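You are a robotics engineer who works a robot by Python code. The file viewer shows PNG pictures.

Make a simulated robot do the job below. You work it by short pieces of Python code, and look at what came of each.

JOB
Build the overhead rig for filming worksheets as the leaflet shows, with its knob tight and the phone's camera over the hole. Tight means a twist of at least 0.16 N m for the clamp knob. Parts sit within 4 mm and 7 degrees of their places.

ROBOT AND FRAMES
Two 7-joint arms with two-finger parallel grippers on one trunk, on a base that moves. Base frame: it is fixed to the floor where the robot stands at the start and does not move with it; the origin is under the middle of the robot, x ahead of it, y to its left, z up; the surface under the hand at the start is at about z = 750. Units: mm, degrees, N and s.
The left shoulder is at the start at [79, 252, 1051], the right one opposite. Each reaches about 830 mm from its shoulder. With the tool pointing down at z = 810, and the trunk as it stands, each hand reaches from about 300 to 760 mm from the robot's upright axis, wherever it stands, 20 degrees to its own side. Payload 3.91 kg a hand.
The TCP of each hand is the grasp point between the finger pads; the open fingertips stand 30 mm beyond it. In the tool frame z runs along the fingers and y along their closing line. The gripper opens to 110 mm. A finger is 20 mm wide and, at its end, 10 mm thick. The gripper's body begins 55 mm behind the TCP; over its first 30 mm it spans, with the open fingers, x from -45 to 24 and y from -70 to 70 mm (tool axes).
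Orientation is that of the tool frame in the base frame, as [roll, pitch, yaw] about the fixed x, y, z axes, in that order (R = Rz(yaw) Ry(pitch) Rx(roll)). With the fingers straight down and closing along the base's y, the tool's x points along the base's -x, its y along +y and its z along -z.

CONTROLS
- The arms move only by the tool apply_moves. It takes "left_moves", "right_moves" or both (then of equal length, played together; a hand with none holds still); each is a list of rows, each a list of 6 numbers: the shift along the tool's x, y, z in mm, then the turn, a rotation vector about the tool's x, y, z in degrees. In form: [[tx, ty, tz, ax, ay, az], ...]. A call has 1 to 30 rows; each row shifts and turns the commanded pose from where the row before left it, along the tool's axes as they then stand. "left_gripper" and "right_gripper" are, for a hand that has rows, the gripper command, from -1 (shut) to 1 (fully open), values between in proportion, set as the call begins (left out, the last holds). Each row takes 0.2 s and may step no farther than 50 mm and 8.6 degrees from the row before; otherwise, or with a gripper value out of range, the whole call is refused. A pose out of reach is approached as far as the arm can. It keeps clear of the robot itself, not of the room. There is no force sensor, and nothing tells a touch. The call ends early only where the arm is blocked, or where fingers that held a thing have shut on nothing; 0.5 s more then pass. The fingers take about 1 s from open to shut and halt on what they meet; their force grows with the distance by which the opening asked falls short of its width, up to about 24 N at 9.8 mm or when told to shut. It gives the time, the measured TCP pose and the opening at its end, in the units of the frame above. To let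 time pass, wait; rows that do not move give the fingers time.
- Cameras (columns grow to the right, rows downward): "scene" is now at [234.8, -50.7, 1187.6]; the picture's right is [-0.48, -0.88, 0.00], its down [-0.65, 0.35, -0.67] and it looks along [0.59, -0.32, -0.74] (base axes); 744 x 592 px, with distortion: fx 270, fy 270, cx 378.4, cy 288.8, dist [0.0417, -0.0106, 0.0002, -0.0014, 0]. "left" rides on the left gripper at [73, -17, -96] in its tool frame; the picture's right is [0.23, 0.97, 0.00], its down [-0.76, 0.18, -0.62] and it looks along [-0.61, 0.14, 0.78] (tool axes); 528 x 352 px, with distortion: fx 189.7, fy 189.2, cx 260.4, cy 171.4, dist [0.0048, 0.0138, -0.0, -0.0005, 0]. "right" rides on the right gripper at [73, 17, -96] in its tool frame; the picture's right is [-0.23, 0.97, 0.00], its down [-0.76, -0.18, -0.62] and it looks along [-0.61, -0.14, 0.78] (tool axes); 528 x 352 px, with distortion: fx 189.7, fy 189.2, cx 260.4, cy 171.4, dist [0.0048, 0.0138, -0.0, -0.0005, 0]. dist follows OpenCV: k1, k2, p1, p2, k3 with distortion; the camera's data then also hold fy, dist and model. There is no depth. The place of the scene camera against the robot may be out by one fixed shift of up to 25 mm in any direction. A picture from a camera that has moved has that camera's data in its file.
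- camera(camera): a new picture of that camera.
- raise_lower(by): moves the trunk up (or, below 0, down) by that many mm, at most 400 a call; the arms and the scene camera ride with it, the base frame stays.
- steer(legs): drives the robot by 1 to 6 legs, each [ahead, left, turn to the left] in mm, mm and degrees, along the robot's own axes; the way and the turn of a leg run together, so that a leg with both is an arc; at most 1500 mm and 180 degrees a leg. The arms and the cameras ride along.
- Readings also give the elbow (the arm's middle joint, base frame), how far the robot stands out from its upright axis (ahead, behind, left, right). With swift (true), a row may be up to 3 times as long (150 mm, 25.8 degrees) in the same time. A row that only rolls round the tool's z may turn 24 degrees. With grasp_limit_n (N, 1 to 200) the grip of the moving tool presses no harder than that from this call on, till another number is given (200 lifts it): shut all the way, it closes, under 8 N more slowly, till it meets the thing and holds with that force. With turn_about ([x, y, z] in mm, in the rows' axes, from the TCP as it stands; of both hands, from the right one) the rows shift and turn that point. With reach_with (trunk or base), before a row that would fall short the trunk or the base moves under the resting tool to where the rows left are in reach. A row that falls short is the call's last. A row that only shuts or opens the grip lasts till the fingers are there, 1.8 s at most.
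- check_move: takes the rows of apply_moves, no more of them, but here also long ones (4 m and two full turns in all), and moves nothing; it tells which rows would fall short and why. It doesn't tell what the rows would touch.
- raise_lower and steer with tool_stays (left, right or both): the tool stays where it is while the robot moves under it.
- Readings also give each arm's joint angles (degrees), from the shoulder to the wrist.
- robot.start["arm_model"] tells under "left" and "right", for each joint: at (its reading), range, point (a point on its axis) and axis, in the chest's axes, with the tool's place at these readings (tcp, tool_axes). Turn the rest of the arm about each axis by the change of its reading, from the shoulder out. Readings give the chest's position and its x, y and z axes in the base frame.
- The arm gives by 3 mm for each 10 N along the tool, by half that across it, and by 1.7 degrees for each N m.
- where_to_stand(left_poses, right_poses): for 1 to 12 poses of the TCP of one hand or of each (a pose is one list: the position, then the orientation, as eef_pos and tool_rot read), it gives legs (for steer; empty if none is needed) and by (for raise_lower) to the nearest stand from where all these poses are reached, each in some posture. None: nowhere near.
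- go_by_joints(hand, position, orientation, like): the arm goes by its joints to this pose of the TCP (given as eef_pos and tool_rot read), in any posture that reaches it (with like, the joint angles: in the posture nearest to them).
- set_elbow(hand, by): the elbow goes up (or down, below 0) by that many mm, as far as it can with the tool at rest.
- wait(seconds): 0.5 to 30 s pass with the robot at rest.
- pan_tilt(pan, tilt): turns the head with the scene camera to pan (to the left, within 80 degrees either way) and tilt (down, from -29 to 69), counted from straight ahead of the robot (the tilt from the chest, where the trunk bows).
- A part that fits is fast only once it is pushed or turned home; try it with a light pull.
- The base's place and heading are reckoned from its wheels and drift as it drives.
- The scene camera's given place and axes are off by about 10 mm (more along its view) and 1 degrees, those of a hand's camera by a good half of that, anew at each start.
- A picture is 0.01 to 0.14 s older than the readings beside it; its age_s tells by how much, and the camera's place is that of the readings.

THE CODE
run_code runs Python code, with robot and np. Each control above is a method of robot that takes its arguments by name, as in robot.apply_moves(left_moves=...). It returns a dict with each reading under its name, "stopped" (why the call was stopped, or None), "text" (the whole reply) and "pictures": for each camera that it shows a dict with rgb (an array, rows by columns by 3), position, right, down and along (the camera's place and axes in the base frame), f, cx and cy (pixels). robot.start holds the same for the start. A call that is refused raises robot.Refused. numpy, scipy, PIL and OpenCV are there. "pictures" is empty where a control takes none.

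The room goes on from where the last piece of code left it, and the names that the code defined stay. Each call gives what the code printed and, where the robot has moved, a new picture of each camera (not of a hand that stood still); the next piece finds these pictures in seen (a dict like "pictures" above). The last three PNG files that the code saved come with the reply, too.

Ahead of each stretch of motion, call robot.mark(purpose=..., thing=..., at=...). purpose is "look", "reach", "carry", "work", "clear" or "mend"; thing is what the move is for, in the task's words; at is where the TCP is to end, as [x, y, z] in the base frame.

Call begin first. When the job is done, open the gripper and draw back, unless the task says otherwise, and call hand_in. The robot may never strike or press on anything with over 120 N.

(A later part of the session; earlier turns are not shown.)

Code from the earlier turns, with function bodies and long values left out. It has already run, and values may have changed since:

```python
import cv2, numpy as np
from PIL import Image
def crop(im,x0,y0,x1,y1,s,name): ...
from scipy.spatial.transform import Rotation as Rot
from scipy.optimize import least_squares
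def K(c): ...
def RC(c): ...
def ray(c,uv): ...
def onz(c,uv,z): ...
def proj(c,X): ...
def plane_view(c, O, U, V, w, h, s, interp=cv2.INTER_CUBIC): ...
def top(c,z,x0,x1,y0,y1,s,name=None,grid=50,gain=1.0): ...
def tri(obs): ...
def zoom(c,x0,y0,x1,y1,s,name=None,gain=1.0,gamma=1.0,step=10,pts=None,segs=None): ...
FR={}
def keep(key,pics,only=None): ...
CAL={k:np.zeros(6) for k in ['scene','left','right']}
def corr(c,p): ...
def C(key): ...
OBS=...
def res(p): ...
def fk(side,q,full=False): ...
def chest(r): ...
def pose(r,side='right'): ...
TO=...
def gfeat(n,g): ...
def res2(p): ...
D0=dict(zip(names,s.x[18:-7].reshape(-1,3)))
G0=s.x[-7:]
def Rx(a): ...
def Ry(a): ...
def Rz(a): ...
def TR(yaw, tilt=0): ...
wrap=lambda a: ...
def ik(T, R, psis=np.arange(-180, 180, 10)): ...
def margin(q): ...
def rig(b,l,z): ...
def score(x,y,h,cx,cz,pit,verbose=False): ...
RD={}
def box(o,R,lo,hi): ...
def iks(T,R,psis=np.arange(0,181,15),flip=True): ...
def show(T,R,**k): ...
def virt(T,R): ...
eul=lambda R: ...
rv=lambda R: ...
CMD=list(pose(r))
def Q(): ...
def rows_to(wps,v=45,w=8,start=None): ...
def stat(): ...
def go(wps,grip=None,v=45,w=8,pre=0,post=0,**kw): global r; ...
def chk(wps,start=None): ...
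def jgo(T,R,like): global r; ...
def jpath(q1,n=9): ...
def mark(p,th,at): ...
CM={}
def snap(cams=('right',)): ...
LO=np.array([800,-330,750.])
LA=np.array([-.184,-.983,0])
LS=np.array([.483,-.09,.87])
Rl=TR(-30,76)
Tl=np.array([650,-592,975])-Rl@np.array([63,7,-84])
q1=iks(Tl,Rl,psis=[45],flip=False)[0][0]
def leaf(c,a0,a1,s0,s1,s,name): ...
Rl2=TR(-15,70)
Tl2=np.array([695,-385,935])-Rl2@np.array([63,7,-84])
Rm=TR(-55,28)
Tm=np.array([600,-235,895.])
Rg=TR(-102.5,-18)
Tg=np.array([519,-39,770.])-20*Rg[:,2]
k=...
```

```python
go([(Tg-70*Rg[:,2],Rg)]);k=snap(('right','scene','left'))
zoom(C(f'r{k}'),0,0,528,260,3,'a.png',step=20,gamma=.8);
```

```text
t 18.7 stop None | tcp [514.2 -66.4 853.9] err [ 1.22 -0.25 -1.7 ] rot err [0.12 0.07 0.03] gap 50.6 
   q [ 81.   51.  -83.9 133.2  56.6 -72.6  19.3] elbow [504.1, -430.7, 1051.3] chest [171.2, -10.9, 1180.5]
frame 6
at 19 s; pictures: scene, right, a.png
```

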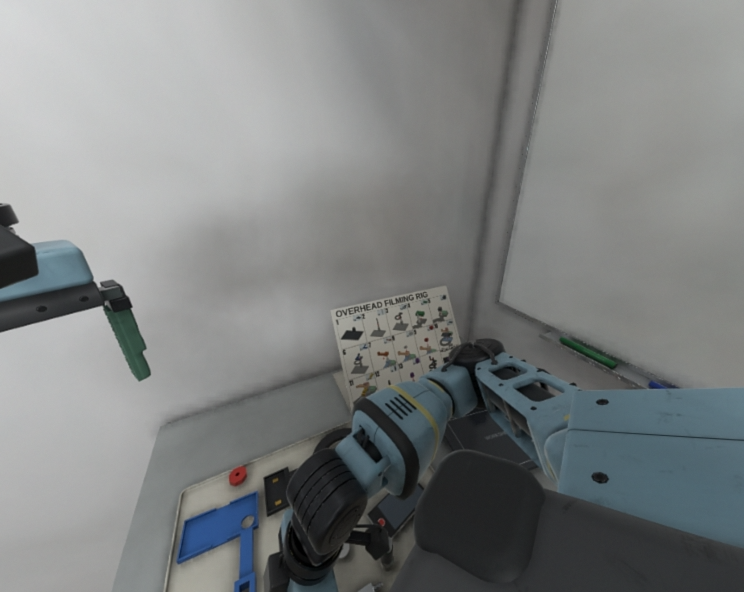

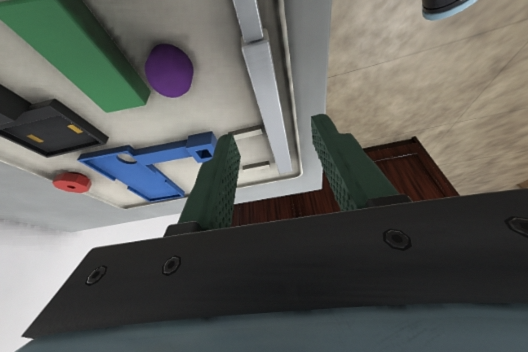

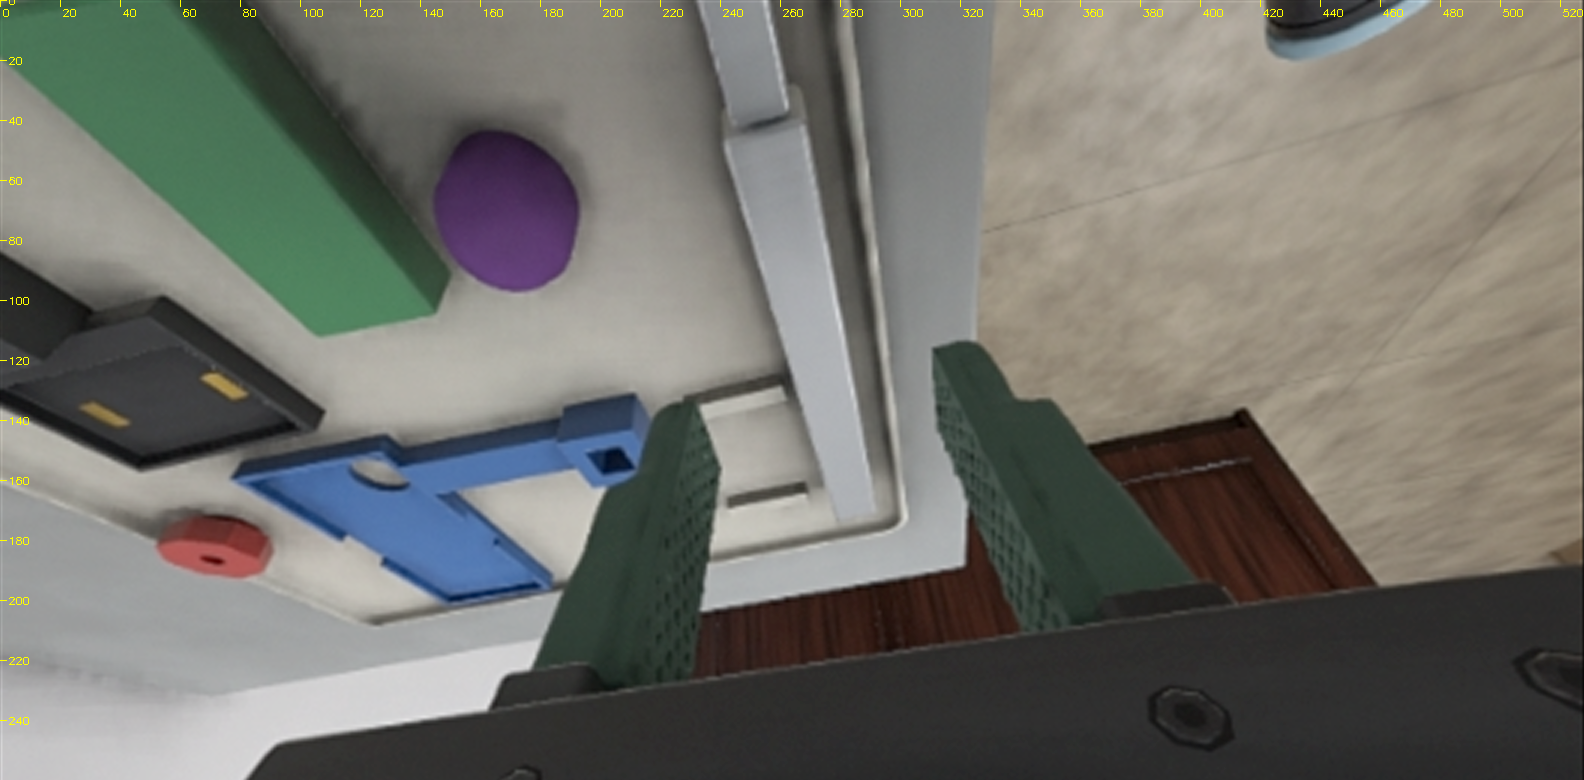

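```python
NOMR={'right':np.array([[-0.2260,-0.7615,-0.6074],[0.9741,-0.1767,-0.1409],[0,-0.6236,0.7818]]),'left':np.array([[0.2260,-0.7615,-0.6074],[0.9741,0.1767,0.1409],[0,-0.6236,0.7818]])}
for k_ in NOMR: u,s_,vt=np.linalg.svd(NOMR[k_]);NOMR[k_]=u@vt
NOMT={'right':np.array([73.1,17,-95.8]),'left':np.array([73.1,-17,-95.8])}
RD[0]=robot.start
def toolfromcam(c):
    R=RC(c)@NOMR[c['cam']].T;return c['position']-R@NOMT[c['cam']],R
for k in range(0,7):
    t,R=pose(RD[k]);t2,R2=toolfromcam(FR[f'r{k}']);cp,cR=chest(RD[k]);T3,R3=fk('right',RD[k]['right_joint angles'])
    tc,Rc=CM.get(k,(t,R))
    print(k,'read',t-tc,rv(R@Rc.T),'cam',t2-tc,rv(R2@Rc.T),'fk',cp+cR@T3-tc,rv(cR@R3@Rc.T))
for k in(2,5,6): print(FR[f'l{k}']['position'],FR[f'l{k}']['right'].tolist(),RD[k]['left_eef_pos'],RD[k]['left_tool_rot'],FR[f's{k}']['position'],FR[f's{k}']['along'].tolist(),RD[k]['robot x, y, heading'])
def patch(c,X,half,s,U=(0,-1,0),V=(-1,0,0)):
    U=np.array(U,float);V=np.array(V,float);return plane_view(c,np.array(X)-half*U-half*V,U,V,2*half+1/s+1e-6,2*half+1/s+1e-6,s)
D0['dot']=onz(C('l0'),[(159.5,82.5)],764.4)[0]
feats=['spacer','or_sq','or_rd','washer','blue','knob','ringhub','gold_n','gold_f','dot','ph_fr','ph_nr','ph_fl','d_bl','socket']
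frs=['r0','r1','r2','r5','r6','l0','l1','l2','s0','s2']
def sheet(feats,frs,D,name,half=16,s=3):
    rows=[]
    for f in frs:
        c=C(f);row=[]
        for n in feats:
            p=patch(c,D[n],half,s);p=((p/255)**.7*255).astype(np.uint8);m=p.shape[0]//2;p[m,m-2:m+3]=p[m-2:m+3,m]=(255,0,255);cv2.putText(p,f+' '+n,(1,9),0,.3,(255,255,0),1);row.append(p)
        rows.append(np.hstack(row))
    Image.fromarray(np.vstack(rows)).save(name)
sheet(feats,frs,D0,'a.png')
```

```text
0 read [0. 0. 0.] [0. 0. 0.] cam [-0.33 -1.37  0.28] [-0.04 -0.06  0.02] fk [ 0.85 -0.59  0.45] [-0.07 -0.11  0.08]
1 read [0. 0. 0.] [0. 0. 0.] cam [-0.32  0.2  -0.54] [-0.04  0.08  0.03] fk [ 0.28  0.27 -0.16] [-0.06  0.04  0.11]
2 read [0. 0. 0.] [0. 0. 0.] cam [ 0.34 -0.75 -0.16] [ 0.01  0.15 -0.02] fk [-0.41 -0.62 -1.12] [0.   0.12 0.05]
3 read [ 0.01  0.77 -0.25] [-0.2  -0.    0.02] cam [-0.78  0.92  0.56] [-0.12 -0.21  0.21] fk [-1.13  0.88 -0.82] [-0.2  -0.1   0.14]
4 read [ 1.06 -0.31  2.23] [-0.29 -0.03 -0.35] cam [-0.79 -0.58  2.28] [-0.26 -0.09 -0.34] fk [-0.67  0.42  2.25] [-0.36 -0.1  -0.25]
5 read [-0.1  0.4 -0.2] [ 0.1  -0.14  0.09] cam [-1.91  0.28  1.25] [-0.1  -0.06  0.1 ] fk [-0.26 -0.15  0.16] [ 0.   -0.1   0.17]
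6 read [ 1.22 -0.25 -1.7 ] [0.12 0.07 0.03] cam [0.42 0.79 1.01] [ 0.05  0.09 -0.03] fk [0.56 0.51 0.14] [0.06 0.08 0.03]
[ 541.1   25.1 1319. ] [-0.4684, 0.8835, -0.0001] [607.4, 60.7, 1223.8] [-179.9, -0.2, -165.2] [ 333.9  -73.9 1372.2] [0.7387, -0.5597, -0.3757] [138.1, -21.6, 14.8]
[ 540.9   24.9 1319.2] [-0.4683, 0.8836, -0.0] [607.3, 60.5, 1224.0] [-179.9, -0.2, -165.2] [ 334.3  -73.9 1371. ] [0.7386, -0.5598, -0.3755] [138.1, -21.6, 14.8]
[ 541.1   25.2 1319.2] [-0.4685, 0.8835, -0.0002] [607.5, 60.8, 1224.0] [-179.9, -0.2, -165.2] [ 334.3  -73.8 1371.6] [0.7386, -0.5598, -0.3757] [138.1, -21.6, 14.8]
at 19 s; pictures: a.png
```

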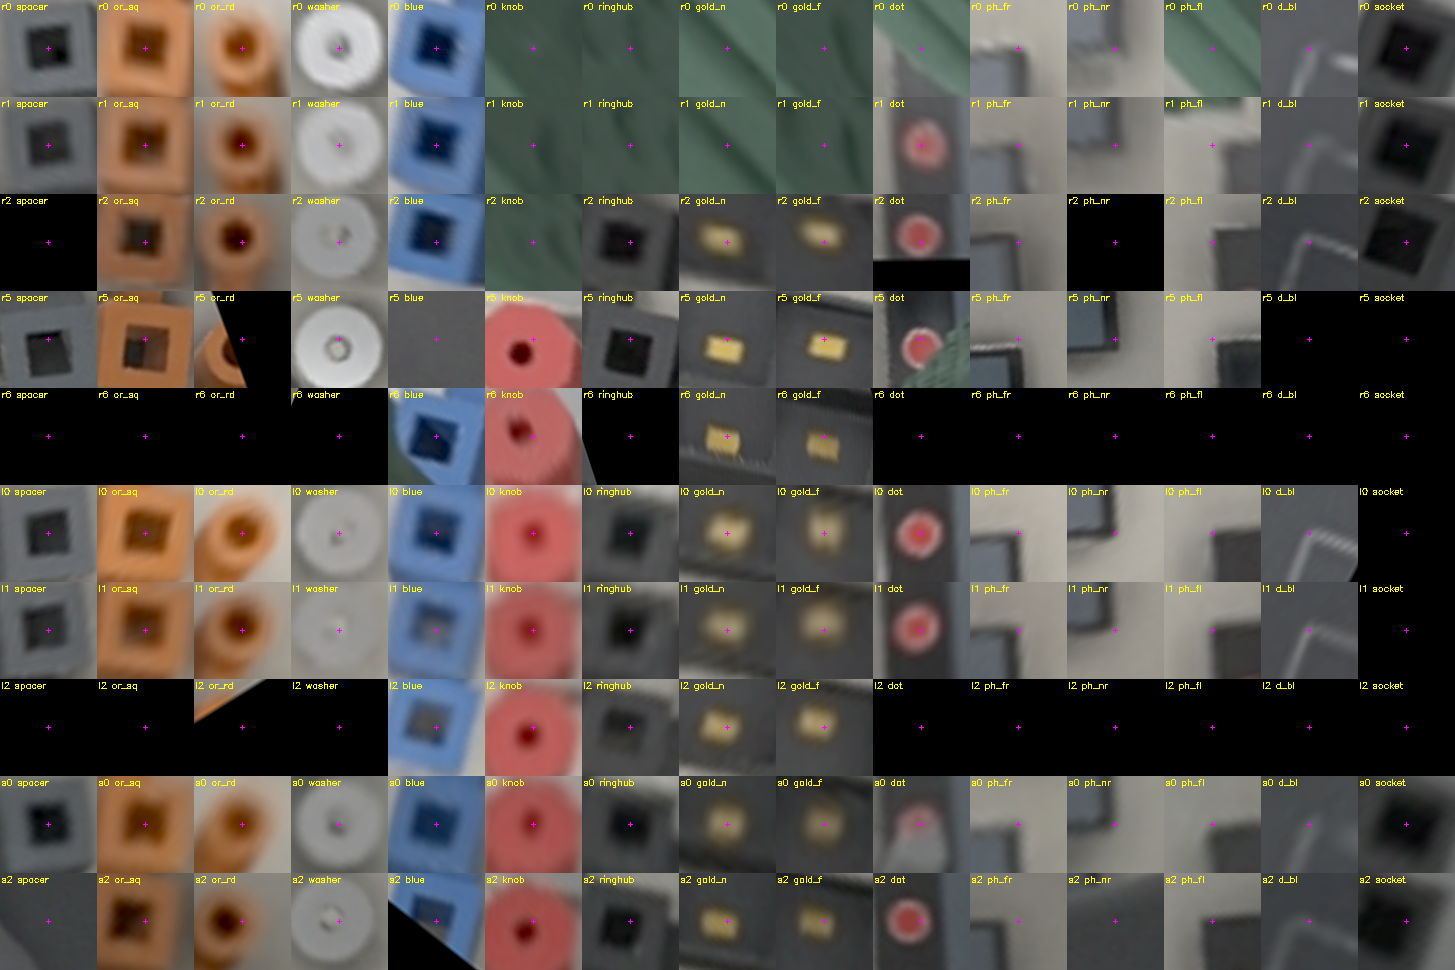

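```python
from scipy.sparse import lil_matrix
SH={'r0':dict(spacer=(48,48),or_sq=(146,47),or_rd=(240,47),washer=(338,47),blue=(437,47),socket=(1408,50)),
'r1':dict(spacer=(49,144),or_sq=(145,144),or_rd=(241,144),washer=(338,144),blue=(436,144),dot=(923,144),socket=(1407,146)),
'r2':dict(or_sq=(142,236),or_rd=(237,236),washer=(335,236),blue=(430,234),ringhub=(623,243),gold_n=(720,238),gold_f=(820,233),dot=(918,234),ph_fr=(1018,233),ph_fl=(1212,230),d_bl=(1305,235),socket=(1400,241)),
'r5':dict(spacer=(48,353),or_sq=(145,350),washer=(337,349),knob=(521,353),ringhub=(628,353),gold_n=(724,350),gold_f=(827,346),dot=(922,347),ph_fr=(1022,347),ph_nr=(1119,348),ph_fl=(1216,342)),
'r6':dict(blue=(434,440),knob=(520,431),gold_n=(723,441),gold_f=(823,445)),
'l0':dict(spacer=(47,533),or_sq=(147,533),or_rd=(242,532),washer=(339,534),blue=(437,533),knob=(533,534),ringhub=(629,538),gold_n=(727,532),gold_f=(825,530),dot=(920,534)),
'l1':dict(spacer=(45,628),or_sq=(144,626),or_rd=(241,625),washer=(338,627),blue=(433,626),knob=(531,630),ringhub=(627,632),gold_n=(724,626),gold_f=(822,623),dot=(917,628)),
'l2':dict(blue=(427,724),knob=(527,736),ringhub=(623,733),gold_n=(720,726),gold_f=(818,723)),
's0':dict(spacer=(49,823),or_sq=(145,823),or_rd=(241,823),washer=(339,824),blue=(436,823),knob=(533,823),ringhub=(630,826),gold_n=(725,823),gold_f=(824,823),socket=(1406,823)),
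's2':dict(or_sq=(131,921),or_rd=(226,921),washer=(329,918),knob=(526,931),ringhub=(620,928),gold_n=(719,923),gold_f=(817,923),dot=(908,920),ph_fr=(1005,920),ph_fl=(1203,916),d_bl=(1292,923),socket=(1389,927))}
for f,d in SH.items():
    for n,(X,Y) in d.items():
        a=(X-97*feats.index(n)-48)/3;b=(Y-97*frs.index(f)-48)/3
        OBS.setdefault(n,{})[f]=tuple(proj(C(f),D0[n]+[-b,-a,0])[0])
# mask of gripper in the right camera
def gmask(f):
    m=np.ones((352,528),np.uint8);g=RD[int(f[1:])]['right_finger_gap']/2
    cv2.fillPoly(m,[np.array([(15,340),(85,232),(528,178),(528,352),(15,352)])],0)
    c=C(f);t,R=toolfromcam(FR[f])
    for sg in(-1,1):
        Pn=[(x,sg*y,z) for x in(-12,12) for y,z in[(g-2,32),(g+11,32),(g-2,-50),(g+17,-50),(g+15,8)]]
        cv2.fillConvexPoly(m,cv2.convexHull(proj(c,t+np.array(Pn)@R.T).astype(np.int32)),0)
    return m
def lview(f,s=2):
    c=C(f);im=plane_view(c,LO+300*LS,LA,-LS,425,300,s)
    c2=dict(c);c2['rgb']=gmask(f) if f[0]=='r' else np.ones(c['rgb'].shape[:2],np.uint8)
    m=plane_view(c2,LO+300*LS,LA,-LS,425,300,s,cv2.INTER_NEAREST);return im.astype(np.float32),cv2.erode(m,np.ones((7,7)))
LV={f:lview(f) for f in['r3','r4','r2','s2','r1','r0','s0']}
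bl={'r3':.6,'r4':.6,'r2':3,'s2':3.5,'r1':4,'r0':3.5,'s0':3.5};D=dict(D0);nl=0
for ref in['r3','r4']:
    im,m=LV[ref];g=cv2.GaussianBlur(im.mean(2),(0,0),3)
    for (x,y) in cv2.goodFeaturesToTrack(g,22,.04,45,mask=cv2.erode(m,np.ones((61,61))),blockSize=21)[:,0].astype(int):
        h=28;w=22
        if min(x,y)<h+w or x>850-h-w-1 or y>600-h-w-1: continue
        W=lambda x,y:LO+300*LS+LA*x/2-LS*y/2
        o={ref:tuple(proj(C(ref),W(x,y))[0])}
        for f,(im2,m2) in LV.items():
            if f==ref: continue
            tp=cv2.GaussianBlur(im,(0,0),bl[f])[y-h:y+h+1,x-h:x+h+1]
            cc=cv2.matchTemplate(im2[y-h-w:y+h+w+1,x-h-w:x+h+w+1],tp,cv2.TM_CCOEFF_NORMED);j,i=np.unravel_index(cc.argmax(),cc.shape)
            if cc.max()<.9 or min(i,j)<1 or max(i,j)>2*w-1: continue
            if not m2[y+j-w-h:y+j-w+h,x+i-w-h:x+i-w+h].all(): continue
            pa=lambda a,b,c:.5*(a-c)/(a-2*b+c)
            o[f]=tuple(proj(C(f),W(x+i-w+pa(*cc[j,i-1:i+2]),y+j-w+pa(*cc[j-1:j+2,i])))[0])
        if len(o)>2: OBS[f'L{nl}']=o;D[f'L{nl}']=W(x,y);nl+=1
print(nl,{f:sum(f in o for n,o in OBS.items() if n[0]=='L') for f in LV})
zoom(FR['r6'],200,100,350,180,8,'a.png',gamma=.7);zoom(FR['r4'],170,95,390,175,6,'b.png',gamma=.7);
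```

```text
35 {'r3': 22, 'r4': 13, 'r2': 28, 's2': 35, 'r1': 22, 'r0': 3, 's0': 35}
at 19 s; pictures: a.png, b.png
```

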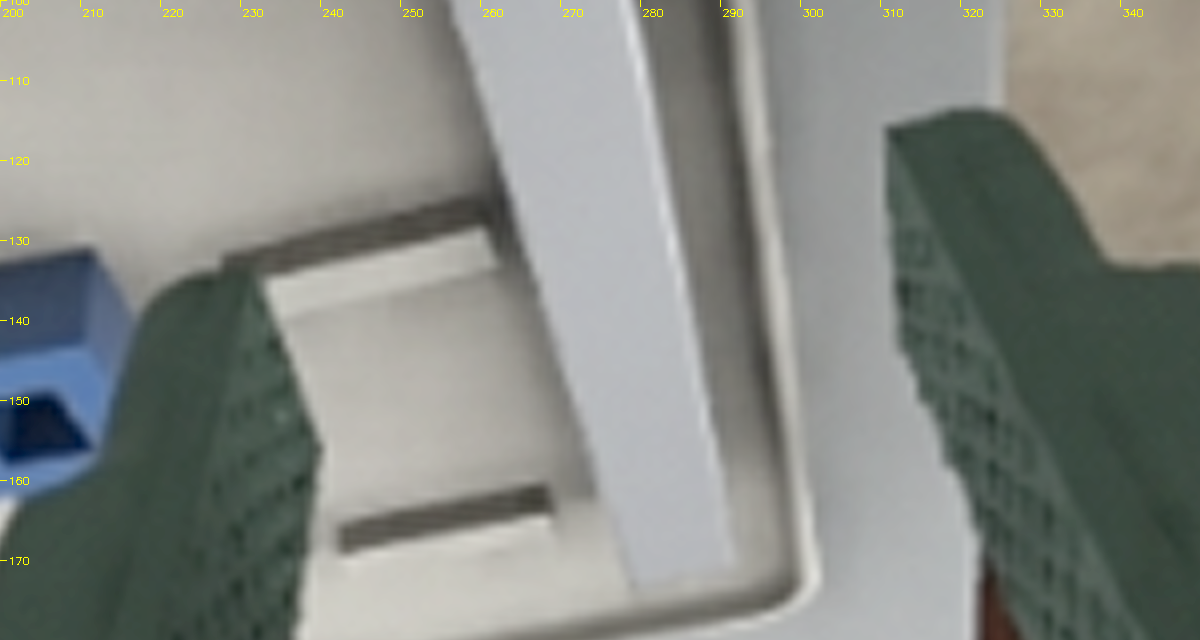

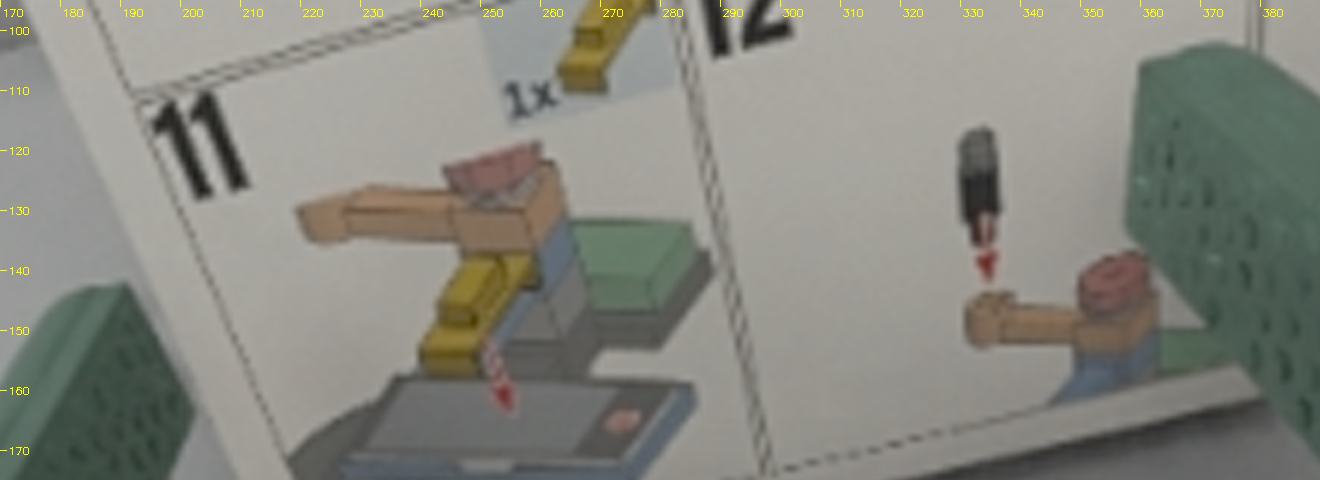

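```python
def rvm(a): return Rot.from_rotvec(np.radians(a)).as_matrix()
def fused(f):
    k=int(f[1:]);side=FR[f]['cam'];rd=RD[k];t,R=pose(rd,side);t2,R2=toolfromcam(FR[f]);cp,cR=chest(rd);T3,R3=fk(side,rd[side+'_joint angles'])
    return (t+t2+cp+cR@T3)/3,Rot.from_matrix([R,R2,cR@R3]).mean().as_matrix()
TP={}   # refined tool pose per frame
MT={k:np.r_[NOMT[k]+NOMR[k]@CAL[k][:3],CAL[k][3:]] for k in['left','right']}
SC={'s0':CAL['scene'].copy(),'s2':CAL['scene'].copy()};SKEY={}
def camat(base,t,R,m):
    d=dict(base);d['position']=t+R@m[:3];d['right'],d['down'],d['along']=(R@NOMR[base['cam']]@rvm(m[3:])).T;return d
def tool(f): return TP[f] if f in TP else fused(f)
def skey(f): return max([k for k in SC if int(k[1:])<=int(f[1:])],key=lambda k:int(k[1:]))
def C(f):
    if f[0]=='s': return corr({**FR[skey(f)],'rgb':FR[f]['rgb']},SC[skey(f)])
    return camat(FR[f],*tool(f),MT[FR[f]['cam']])
def CT(f): return camat(FR[f],np.zeros(3),np.eye(3),MT[FR[f]['cam']])
GO=[('right',109.8,{'s-2':(95.7,275),'s-1':(171,265),'s+1':(397,239),'f-+':(191.3,142),'f--':(202.5,163.2),'f++':(359.8,105.3),'f+-':(357.6,133.3)}),
('right',50.6,{'f-+':(232,133.3),'f--':(240.2,156),'f++':(310.5,116),'f+-':(312.3,143)}),('left',110.1,TO[0][2])]
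def gf(n,g,gap):
    sg=1 if n[1]=='+' else -1
    if n[0]=='s': return np.array([g[0],sg*g[int(n[2])],g[3]])
    return np.array([(1 if n[2]=='+' else -1)*g[4],sg*(gap/2+g[6]),g[5]])
G1=np.r_[G0[:6],0];ODO=np.zeros(3)
def BA(wf=1.,verbose=True):
    global G1,ODO
    ns=[n for n in OBS if len(OBS[n])>1];fs=sorted({f for n in ns for f in OBS[n]})
    base={f:fused(f) for f in fs if f[0]!='s'};idx={f:[i for i,n in enumerate(ns) if f in OBS[n]] for f in fs};uv={f:np.array([OBS[ns[i]][f] for i in idx[f]]) for f in fs}
    nf=22+6*len(fs)
    def tp(f,p,e):
        t,R=base[f];t=t+e[:3];R=rvm(e[3:])@R
        if int(f[1:])<2: Z=Rz(p[21]);t=Z@t+[p[19],p[20],0];R=Z@R
        return t,R
    def res(p,sp=None):
        m={'right':p[:6],'left':p[6:12]};g=p[12:19];X=p[nf:].reshape(-1,3);o=[];n=0
        for j,f in enumerate(fs):
            e=p[22+6*j:28+6*j]
            if f[0]=='s': c=corr(FR[f],e);pr=e/[30,30,30,2,2,2]
            else: c=camat(FR[f],*tp(f,p,e),m[FR[f]['cam']]);pr=e/[.45,.45,.45,.06,.06,.06]
            a=np.r_[((proj(c,X[idx[f]])-uv[f])/.3).ravel(),pr];o.append(a)
            if sp is not None:
                sp[n:n+len(a),22+6*j:28+6*j]=1
                for q,i in enumerate(idx[f]): sp[n+2*q:n+2*q+2,nf+3*i:nf+3*i+3]=1
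            n+=len(a)
        for side,gap,d in GO:
            c=camat(FR[side[0]+'0'],np.zeros(3),np.eye(3),m[side]);o.append((wf*(proj(c,[gf(n,g,gap) for n in d])-np.array(list(d.values())))/.5).ravel())
        o.append(np.r_[(g[5]-30)/.7,g[6]/.4,(g[:5]-G0[:5])/3])
        return o if sp is not None else np.concatenate(o)
    p0=np.r_[MT['right'],MT['left'],G1,ODO,np.concatenate([SC[f] if f[0]=='s' else np.zeros(6) for f in fs]),np.concatenate([D[n] for n in ns])]
    sp=lil_matrix((len(res(p0)),len(p0)));sp[:,:22]=1;res(p0,sp)
    from scipy.optimize._numdiff import approx_derivative,group_columns
    gr=group_columns(sp)
    s=least_squares(res,p0,jac=lambda p:approx_derivative(res,p,method='2-point',abs_step=1e-5,sparsity=(sp,gr)).toarray(),loss='soft_l1',f_scale=1.5,max_nfev=40);p=s.x
    sd=np.sqrt(np.diag(np.linalg.pinv(s.jac.T@s.jac)))
    MT['right']=p[:6];MT['left']=p[6:12];G1=p[12:19];ODO=p[19:22];o=res(p,sp)
    for j,f in enumerate(fs):
        e=p[22+6*j:28+6*j]
        if f[0]=='s': SC[f]=e
        else: TP[f]=tp(f,p,e)
        if verbose: print(f,e,'rms px %.2f'%(np.sqrt(np.mean(o[j][:-6]**2))*.3),len(idx[f]))
    for n,x in zip(ns,p[nf:].reshape(-1,3)): D[n]=x
    print('right',p[:6],'sd',sd[:6],'\nleft',p[6:12],'g',G1,'odo',ODO);print([x.round(1).tolist() for x in o[len(fs):-1]])
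BA(0.01,False);BA()
for n in feats+['t_fr','t_fl','d_fl','d_fr']: print(n,D[n])
```

```text
right [ 62.92   6.58 -85.78  -0.25  -0.2    0.04] sd [0.79 0.6  0.77 0.11 0.07 0.08] 
left [ 66.87 -19.2  -86.49   0.52   0.25  -0.36] g [ 23.49  25.04  45.61 -63.97   9.47  30.     0.  ] odo [ 1.62  1.55 -0.09]
[[-0.0, -0.1, -0.0, -0.1, -0.0, -0.1, 0.0, -0.0, 0.0, -0.0, -0.0, -0.0, -0.0, -0.0], [0.0, -0.0, 0.0, -0.0, -0.0, -0.0, -0.0, -0.0], [0.1, -0.2, 0.1, -0.2, 0.1, -0.1, 0.1, -0.1, 0.0, -0.0, 0.0, -0.0, -0.0, -0.1, -0.0, -0.0]]
l0 [-0.03 -0.25  0.29 -0.06  0.01 -0.01] rms px 0.19 16
l1 [ 0.01  0.19 -0.15  0.03  0.01  0.02] rms px 0.09 10
l2 [ 0.1  -0.09 -0.02 -0.01 -0.01  0.01] rms px 0.13 5
r0 [-0.19 -0.24  0.11  0.02 -0.02 -0.03] rms px 0.21 18
r1 [ 0.22  0.3  -0.12  0.01 -0.01  0.02] rms px 0.09 29
r2 [-0.14  0.11  0.35 -0.01  0.02 -0.01] rms px 0.08 40
r3 [-0.01 -0.07 -0.22 -0.    0.01 -0.  ] rms px 0.04 22
r4 [-0.13  0.43 -0.2   0.    0.01  0.01] rms px 0.05 13
r5 [ 0.29 -0.54 -0.36 -0.02 -0.01  0.02] rms px 0.15 11
r6 [-0.08  0.1   0.35  0.   -0.02 -0.02] rms px 0.12 4
s0 [ -6.09  12.1  -31.63  -1.15   0.16   0.29] rms px 0.11 56
s2 [ -1.87  10.03 -32.49  -0.96   0.01   0.32] rms px 0.10 47
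right [ 63.12   6.35 -85.38  -0.29  -0.18   0.04] sd [0.37 0.12 0.56 0.07 0.05 0.05] 
left [ 68.33 -18.9  -85.33   0.32   0.21  -0.37] g [ 22.98  25.12  45.75 -63.92   9.48  29.37   0.52] odo [ 1.55  1.14 -0.06]
[[-0.2, -0.0, 0.1, 0.1, -0.3, 0.1, -0.0, -0.2, 0.4, 0.4, 0.6, 0.2, -0.4, -0.5], [0.4, -0.4, 0.6, -0.0, -0.2, 0.5, -0.1, -2.2], [-0.0, -0.4, -0.1, -0.1, 0.5, 0.2, -0.4, 0.2, 0.4, -0.1, -0.2, -0.0, 0.2, -0.3, 0.1, 1.5]]
spacer [ 469.54 -287.59  775.84]
or_sq [ 643.29 -347.8   773.1 ]
or_rd [ 713.47 -355.58  773.5 ]
washer [ 567.   -162.42  764.79]
blue [612.3  -16.42 773.88]
knob [810.69 -45.84 771.87]
ringhub [ 724.27 -146.09  777.72]
gold_n [709.98 -97.77 758.92]
gold_f [ 756.47 -107.3   759.41]
dot [ 553.83 -240.82  763.01]
ph_fr [ 588.24 -345.78  763.5 ]
ph_nr [ 533.05 -348.31  765.19]
ph_fl [ 580.69 -227.85  762.5 ]
d_bl [ 625.55 -516.5   763.05]
socket [ 612.22 -645.06  834.38]
t_fr [ 312.72 -790.05  749.79]
t_fl [508.6  202.27 750.39]
d_fl [ 485.93 -464.57  764.98]
d_fr [ 397.87 -696.43  768.23]
at 19 s; pictures: none, as the robot has not moved
```

```python
from scipy.ndimage import map_coordinates
def gmask(f):
    m=np.ones(FR[f]['rgb'].shape[:2],np.uint8)
    if f[0]=='s': return m
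    side=FR[f]['cam'];g=RD[int(f[1:])][side+'_finger_gap']/2;c=CT(f)
    cv2.fillPoly(m,[np.array([(15,340),(85,243),(528,184),(528,352),(15,352)] if f[0]=='r' else [(0,200),(455,258),(528,340),(528,352),(0,352)])],0)
    for sg in(-1,1):
        for L in([(g-.5,31),(g+10,31),(g-.5,0),(g+11,0)],[(g-.5,10),(g+14,10),(g-.5,-50),(g+17,-50)]):
            cv2.fillConvexPoly(m,cv2.convexHull(proj(c,[(x,sg*y,z) for x in(-10.8,10.8) for y,z in L]).round().astype(np.int32)),0)
    return m
def seg(a,b,n=8,e=.12): return np.array(a,float)+np.linspace(e,1-e,n)[:,None]*(np.array(b,float)-np.array(a,float))
def arc(c,rad,a0=0,a1=360,n=24):
    a=np.radians(np.linspace(a0,a1,n,endpoint=(a1-a0<360)));return np.array(c,float)+np.c_[rad*np.cos(a),rad*np.sin(a),0*a]
def rect(cx,cy,z,a,b,n=6,which=(0,1,2,3)):
    V=[(cx+a/2,cy-b/2,z),(cx+a/2,cy+b/2,z),(cx-a/2,cy+b/2,z),(cx-a/2,cy-b/2,z)]   # sides +x,+y,-x,-y
    return [seg(V[i],V[(i+1)%4],n,.18) for i in which]
def xf(L,o,R): return [np.array(o)+a@R.T for a in L]
def efit(model,p0,sig,fs,rng=(3,2,1.5),camf=C,thr=2.5,mask=True,quiet=False):
    # model(p,f) -> list of polylines (3D); p0, sig dicts; only keys in sig are free
    ks=list(sig);p=dict(p0);cs={f:camf(f) for f in fs};ms={f:gmask(f) for f in fs};ims={f:FR[f]['rgb'].astype(float) for f in fs}
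    for w in rng:
        M={}
        for f in fs:
            L=[proj(cs[f],a) for a in model(p,f)];U=np.vstack(L);Tn=np.vstack([np.gradient(a,axis=0) for a in L]);Tn/=np.linalg.norm(Tn,axis=1)[:,None]+1e-9;N=np.c_[-Tn[:,1],Tn[:,0]]
            ts=np.arange(-w-.5,w+.51,.125);prof=0
            for o in(-1,0,1):
                S=U[:,None]+N[:,None]*ts[None,:,None]+o*Tn[:,None]
                prof=prof+np.stack([map_coordinates(ims[f][...,ch],[S[...,1],S[...,0]],order=3,mode='nearest') for ch in range(3)],-1)/3
            g=np.linalg.norm(prof[:,8:]-prof[:,:-8],axis=2)/1.73;tt=ts[4:-4];j=(g*np.exp(-.3*(tt/w)**2)).argmax(1)
            for _ in range(3):
                jj=np.clip(j[:,None]+[-1,0,1],0,len(tt)-1);j=jj[np.arange(len(j)),np.take_along_axis(g,jj,1).argmax(1)]
            gm=g[np.arange(len(j)),j];E=U+N*tt[j][:,None];H,W=ms[f].shape
            ok=(gm>thr)&(j>0)&(j<len(tt)-1)&(E[:,0]>1)&(E[:,0]<W-2)&(E[:,1]>1)&(E[:,1]<H-2)
            if mask: ok&=ms[f][np.clip(E[:,1].round().astype(int),0,H-1),np.clip(E[:,0].round().astype(int),0,W-1)]>0
            M[f]=(ok,E,N,np.clip(gm/10,.3,1))
        def rs(x):
            q={**p,**dict(zip(ks,x))};o=[]
            for f in fs:
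                ok,E,N,wt=M[f];o.append((((proj(cs[f],np.vstack(model(q,f)))-E)*N).sum(1)*wt)[ok]/.25)
            return np.r_[np.concatenate(o),[(q[k]-p0[k])/sig[k] for k in ks]]
        s=least_squares(rs,[p[k] for k in ks],loss='soft_l1' if w>1.6 else 'cauchy',f_scale=1.2,diff_step=None);p={**p,**dict(zip(ks,map(float,s.x)))}
    sd=np.sqrt(np.diag(np.linalg.pinv(s.jac.T@s.jac)))
    if not quiet: print(' '.join(f'{k}={p[k]:.2f}({d:.2f})' for k,d in zip(ks,sd)),'| med px %.2f'%(np.median(abs(s.fun))*.25),{f:int(M[f][0].sum()) for f in fs})
    efit.last=(model,p,cs,M);return p
def eshow(name='a.png',size=700,pad=12,gamma=.7,fs=None):
    model,p,cs,M=efit.last;out=[]
    for f in (fs or cs):
        L=[proj(cs[f],a) for a in model(p,f)];U=np.vstack(L);H,W=FR[f]['rgb'].shape[:2];U=U[(U[:,0]>0)&(U[:,0]<W)&(U[:,1]>0)&(U[:,1]<H)]
        if not len(U): continue
        m=(U.max(0)+U.min(0))/2;h=(U.max(0)-U.min(0)).max()/2+pad;s=size/2/h;x0,y0=m-h
        o=zoom(cs[f],x0,y0,x0+2*h+1,y0+2*h+1,s,gamma=gamma,step=20)[:size,:size].copy()
        for a in L:
            if (a>-900).all(): cv2.polylines(o,[((a-[x0,y0])*s*16).astype(np.int32)],False,(255,0,255),1,cv2.LINE_AA,4)
        for e in M[f][1][M[f][0]]: cv2.circle(o,tuple(int(v) for v in (e-[x0,y0])*s*16),24,(0,255,0),-1,cv2.LINE_AA,4)
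        cv2.putText(o,f,(size-50,size-8),0,.6,(255,255,0),1);out.append(o)
    nc=max(1,1500//size);nc=min(nc,len(out))
    while len(out)%nc: out.append(0*out[0])
    Image.fromarray(np.vstack([np.hstack(out[i:i+nc]) for i in range(0,len(out),nc)])).save(name)
def m_col(p,f):
    w,v,L,M_=p['w']/2,p['v']/2,p['L'],p['M']   # origin: shoulder centre, x toward tip
    E=[seg((-L,w,w),(0,w,w),16,.04),seg((-L,-w,w),(0,-w,w),16,.04),seg((-L,-w,w),(-L,w,w),4,.25),seg((0,v,v),(M_,v,v),14,.06),seg((0,-v,v),(M_,-v,v),14,.06),seg((M_,-v,v),(M_,v,v),3,.3)]
    if f=='r6': E+=[seg((0,-w,w),(0,w,w),4,.25),seg((0,-v,v),(0,v,v),4,.25),seg((0,w,-w),(0,w,w),4,.25),seg((0,-w,-w),(0,-w,w),4,.25)]
    return xf(E,[p['x'],p['y'],p['z']],Rz(p['yaw'])@Ry(p['pit'])@Rx(p['rol']))
print(tri([(C('r6'),(241.7,48)),(C('l0'),(232.7,83)),(C('r0'),(468,73.7))]),tri([(C('r6'),(279.5,174)),(C('l0'),(302,116.8)),(C('s0'),(236,343.2))]))
pc=efit(m_col,dict(x=508,y=-92,z=763,yaw=-101.5,pit=0,rol=0,w=18,v=14,L=170,M=86),dict(x=5,y=5,z=5,yaw=3,pit=1,rol=1,w=2,v=2,L=5,M=5),['r6','l0','r0','l1','r1'],rng=(4,3,2,1.5));eshow(size=740,fs=['r6','l0','r0','r1'])
```

```text
(array([517.43, -93.2 , 772.88]), [array([ 0.6, -0. ]), array([-0.2,  0.6]), array([ 0.1, -0.5])]) (array([550.15,  71.1 , 773.82]), [array([ 0.4, -0.6]), array([0.3, 0.2]), array([ 0.1, -0.5])])
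x=508.47(0.13) y=-92.55(0.15) z=763.09(0.27) yaw=-101.51(0.04) pit=-0.24(0.14) rol=-1.03(0.91) w=19.49(0.10) v=13.52(0.12) L=169.25(0.43) M=84.97(0.22) | med px 0.13 {'r6': 58, 'l0': 67, 'r0': 48, 'l1': 67, 'r1': 67}
at 19 s; pictures: a.png
```

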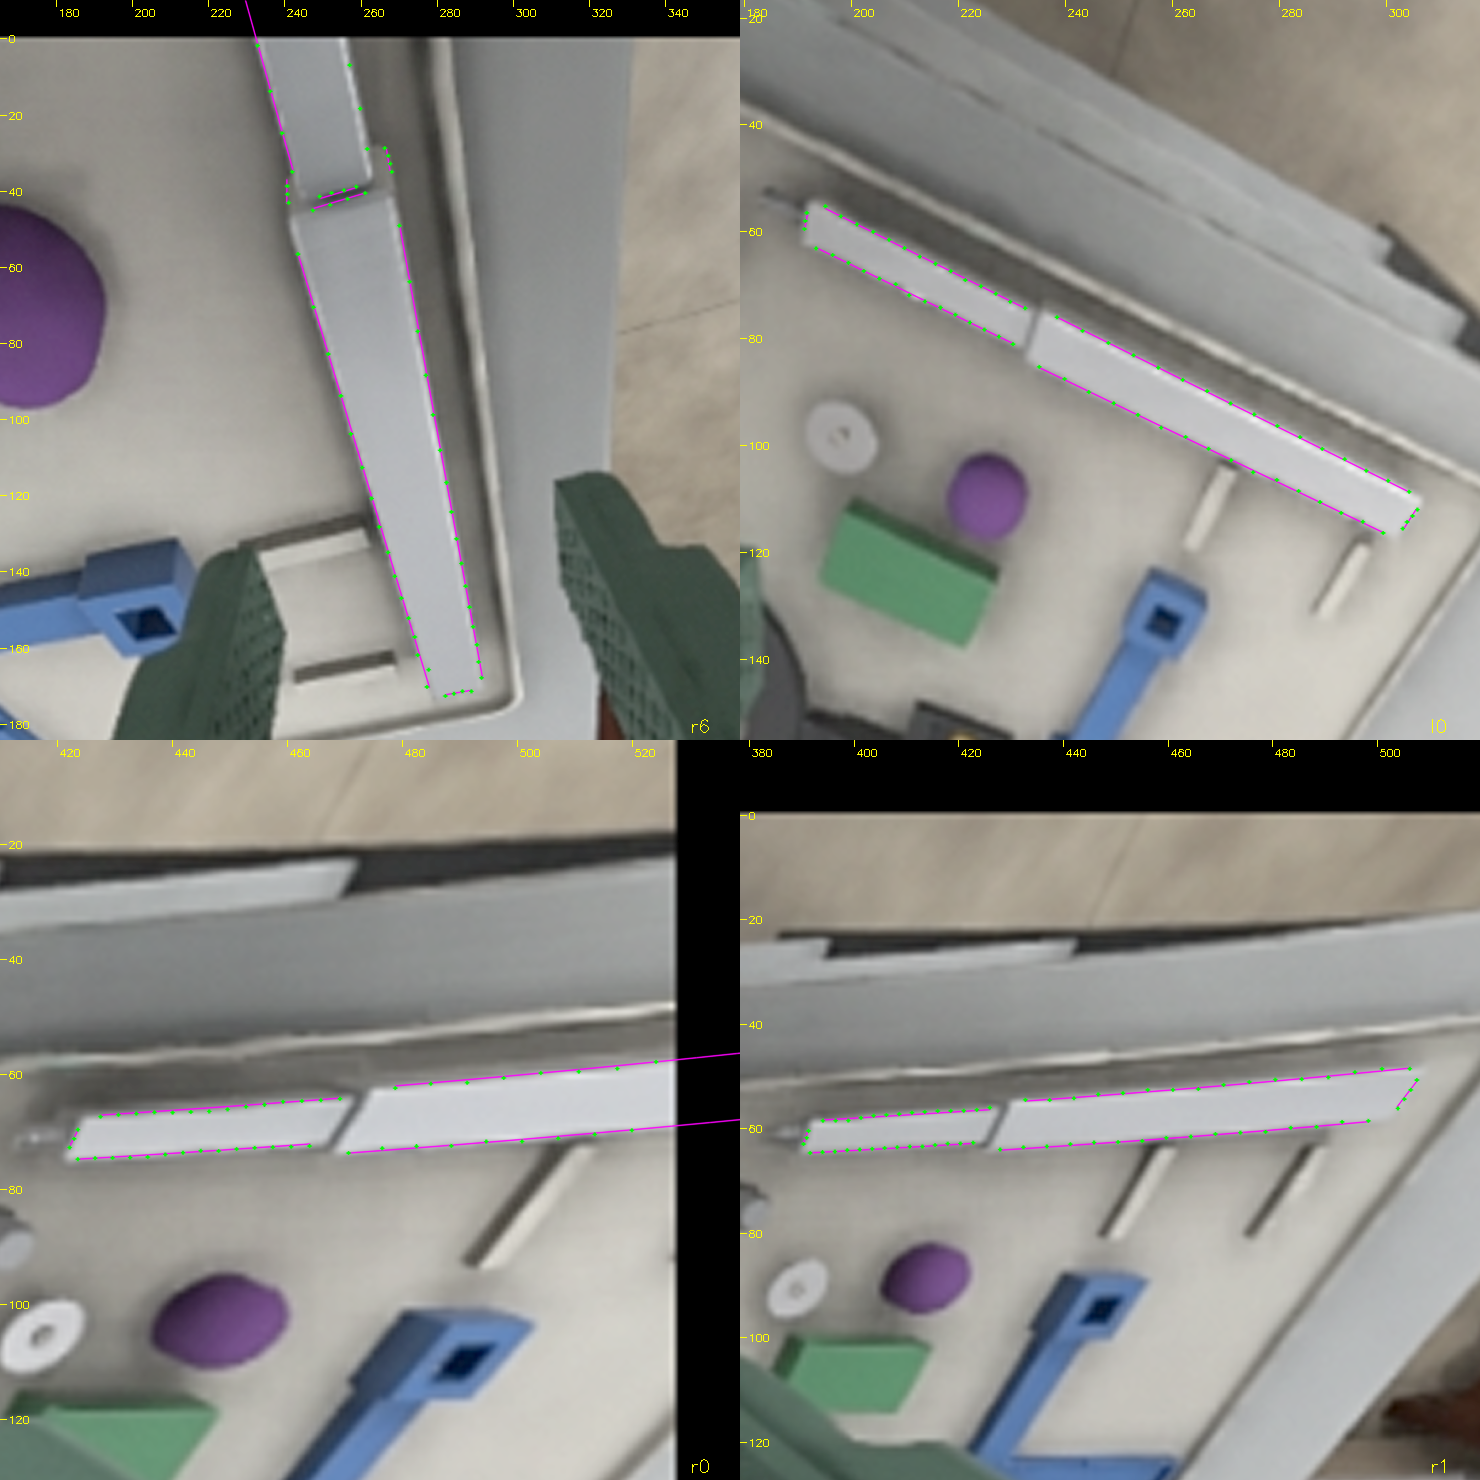

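```python
Rc=Rz(-101.5);Oc=np.array([508.5,-92.55,763])
for z in(756,758,760,762):
    print(z,(onz(C('r6'),[(283,10),(288.5,60),(294,110),(299.5,160)],z)-Oc)@Rc[:,:2],(onz(C('r0'),[(440,54.5),(490,50.8)],z)-Oc)@Rc[:,1])
def m_sock(p,f):
    E=rect(0,0,p['z'],p['w'],p['w'])+rect(0,0,p['z'],p['h'],p['h'],4)+rect(p['dx'],0,p['zb'],p['a'],p['b'],20)
    return xf(E,[p['x'],p['y'],0],Rz(p['yaw']))
ps=efit(m_sock,dict(x=612.2,y=-645,z=834,yaw=-20.3,w=38,h=21,dx=-85,zb=763,a=215,b=297),dict(x=3,y=3,z=3,yaw=2,w=3,h=2,dx=6,zb=2,a=10,b=10),['r0','r1','r2','s0','s2'],rng=(3,3,2,1.5),thr=1.5);eshow(size=740,fs=['r0','r2','s0','s2'])
```

```text
756 [[   6.47  -22.89]
 [ -26.77  -22.94]
 [ -78.94  -22.85]
 [-170.92  -22.59]] [-24.09 -23.28]
758 [[   7.12  -22.71]
 [ -25.71  -22.76]
 [ -77.23  -22.66]
 [-168.07  -22.41]] [-24.42 -23.61]
760 [[   7.78  -22.52]
 [ -24.65  -22.57]
 [ -75.52  -22.48]
 [-165.22  -22.23]] [-24.75 -23.94]
762 [[   8.43  -22.34]
 [ -23.58  -22.39]
 [ -73.81  -22.3 ]
 [-162.37  -22.05]] [-25.07 -24.27]
x=614.87(0.15) y=-649.58(0.20) z=834.42(0.22) yaw=-20.60(0.08) w=27.80(0.22) h=27.76(0.27) dx=-86.29(0.23) zb=754.68(0.21) a=224.52(0.25) b=305.76(0.32) | med px 0.18 {'r0': 110, 'r1': 117, 'r2': 63, 's0': 99, 's2': 83}
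at 19 s; pictures: a.png
```

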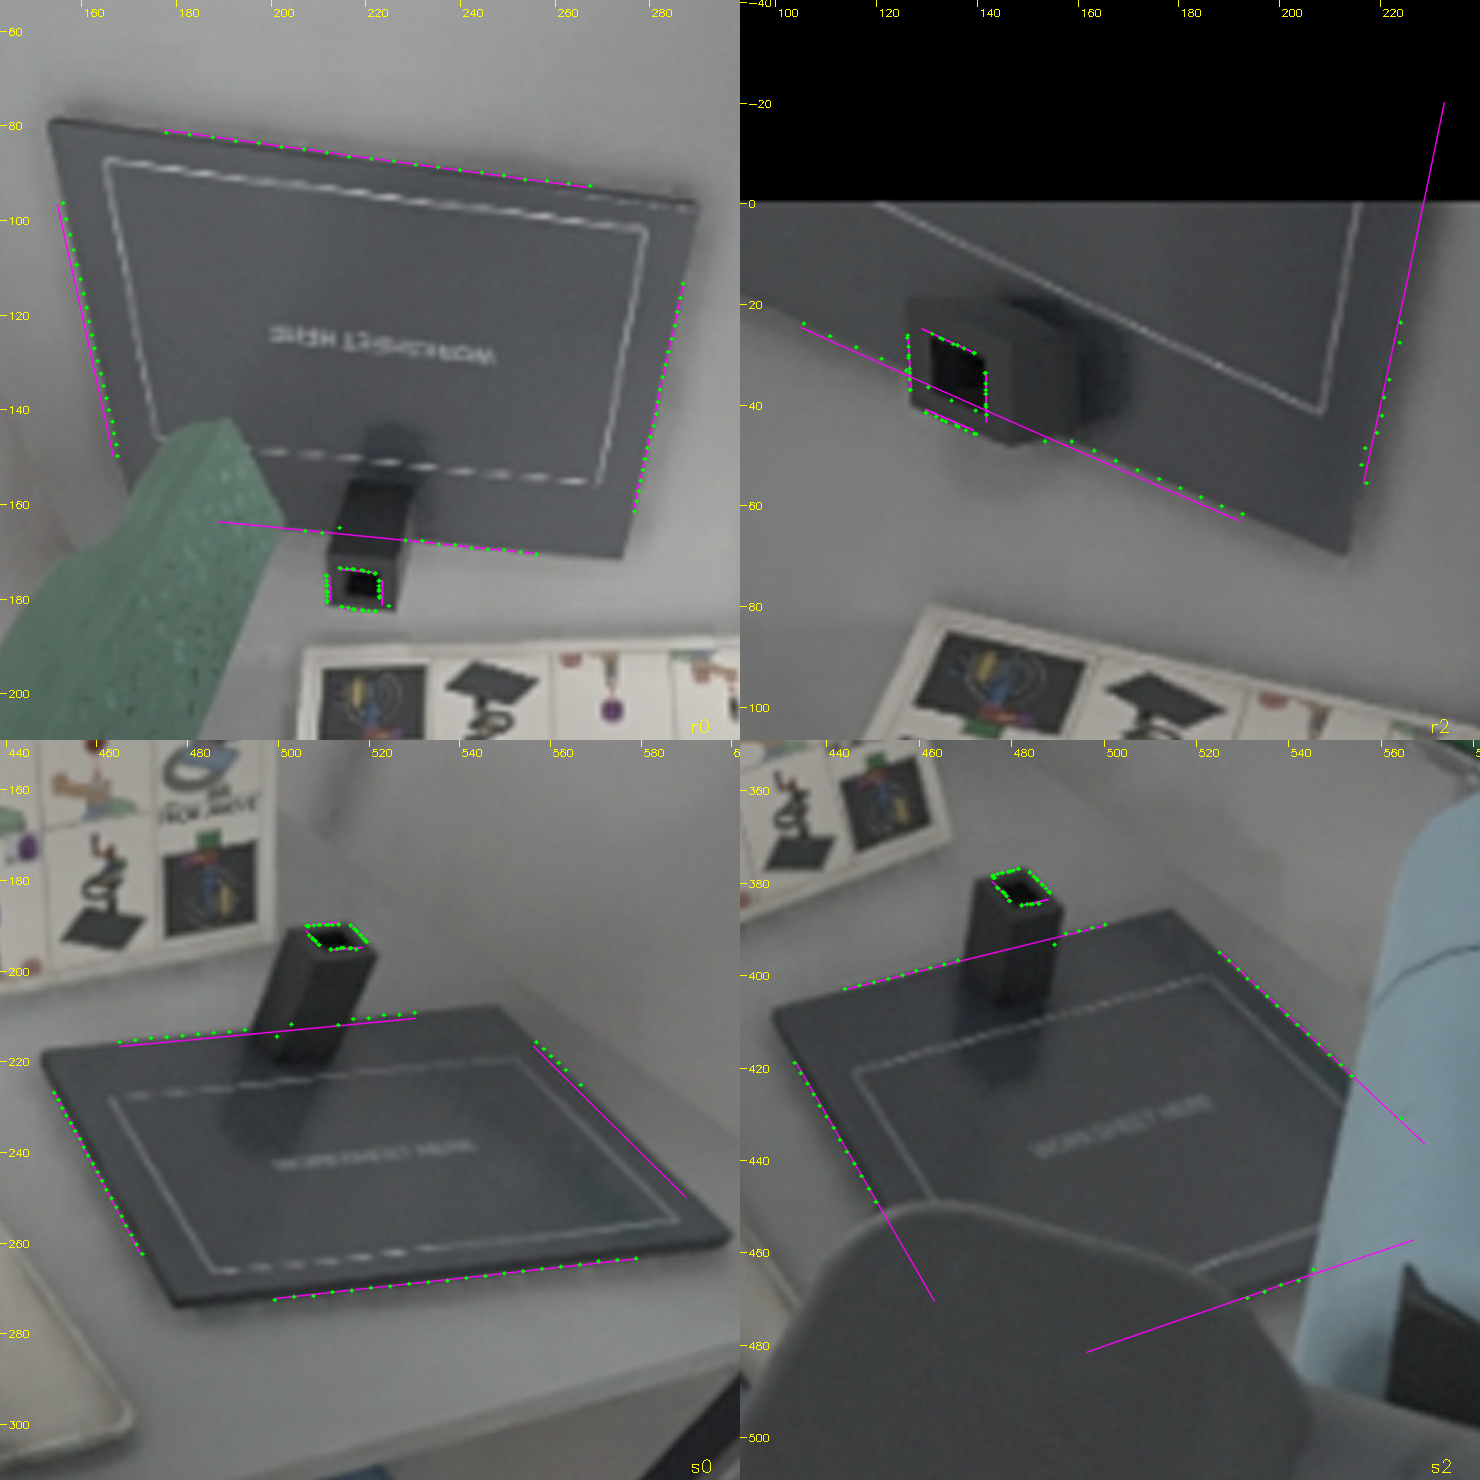

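```python
def m_sock(p,f):
    return xf(rect(0,0,p['z'],p['w'],p['w'])+rect(0,0,p['z'],p['h'],p['h'],4),[p['x'],p['y'],0],Rz(p['yaw']))
ps=efit(m_sock,dict(x=612.2,y=-645,z=834,yaw=-20.4,w=36,h=21),dict(x=3,y=3,z=3,yaw=.3,w=3,h=2),['r0','r1','r2','s0','s2'],rng=(1.2,1,1),thr=1.5)
Rg=TR(-101.5,-22);tip=Oc+Rc@[-61,0,0];tip[2]=761+10*np.sin(np.radians(22));Tg=tip-30*Rg[:,2];print(Tg)
mark('reach','post',Tg);go([(Tg+[0,0,25],Rg),(Tg,Rg,13)],grip=36);k=snap()
f=f'r{k}';t,R=fused(f);print(t-CMD[0],rv(R@CMD[1].T))
def m_col(p,f):
    w,v,L,M_=p['w']/2,p['v']/2,p['L'],p['M']
    E=[seg((-L,w,w),(0,w,w),24,.03),seg((-L,-w,w),(0,-w,w),24,.03),seg((-L,-w,w),(-L,w,w),5,.25),seg((0,v,v),(M_,v,v),24,.04),seg((0,-v,v),(M_,-v,v),24,.04),
     seg((0,-w,w),(0,w,w),8,.2),seg((0,-v,v),(0,v,v),6,.2),seg((0,w,-w),(0,w,w),4,.25),seg((0,-w,-w),(0,-w,w),4,.25)]
    return xf(E,[p['x'],p['y'],p['z']],Rz(p['yaw'])@Ry(p['pit'])@Rx(p['rol']))
pc2=efit(m_col,{**pc,'pit':0,'rol':0},dict(x=2,y=2,z=2,yaw=1),[f],rng=(4,3,2,1.5));eshow(size=900)
```

```text
x=612.46(0.16) y=-645.04(0.18) z=833.26(0.22) yaw=-20.43(0.28) w=37.64(0.22) h=19.32(0.25) | med px 0.13 {'r0': 40, 'r1': 40, 'r2': 37, 's0': 36, 's2': 38}
[518.42 -43.79 792.56]
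t 19.8 stop None | tcp [518.  -46.1 791.7] err [-0.42 -2.31 -0.86] rot err [ 0.06 -0.2  -0.08] gap 35.7 
   q [ 73.6  47.6 -86.4 124.9  47.2 -63.   16.3] elbow [497.2, -420.2, 1018.2] chest [171.8, -10.6, 1180.4]
frame 7
[-0.01 -1.33 -0.09] [ 0.03 -0.21 -0.06]
x=508.55(0.06) y=-92.17(0.13) z=763.51(0.23) yaw=-101.53(0.03) | med px 0.19 {'r7': 80}
at 20 s; pictures: scene, right, a.png
```

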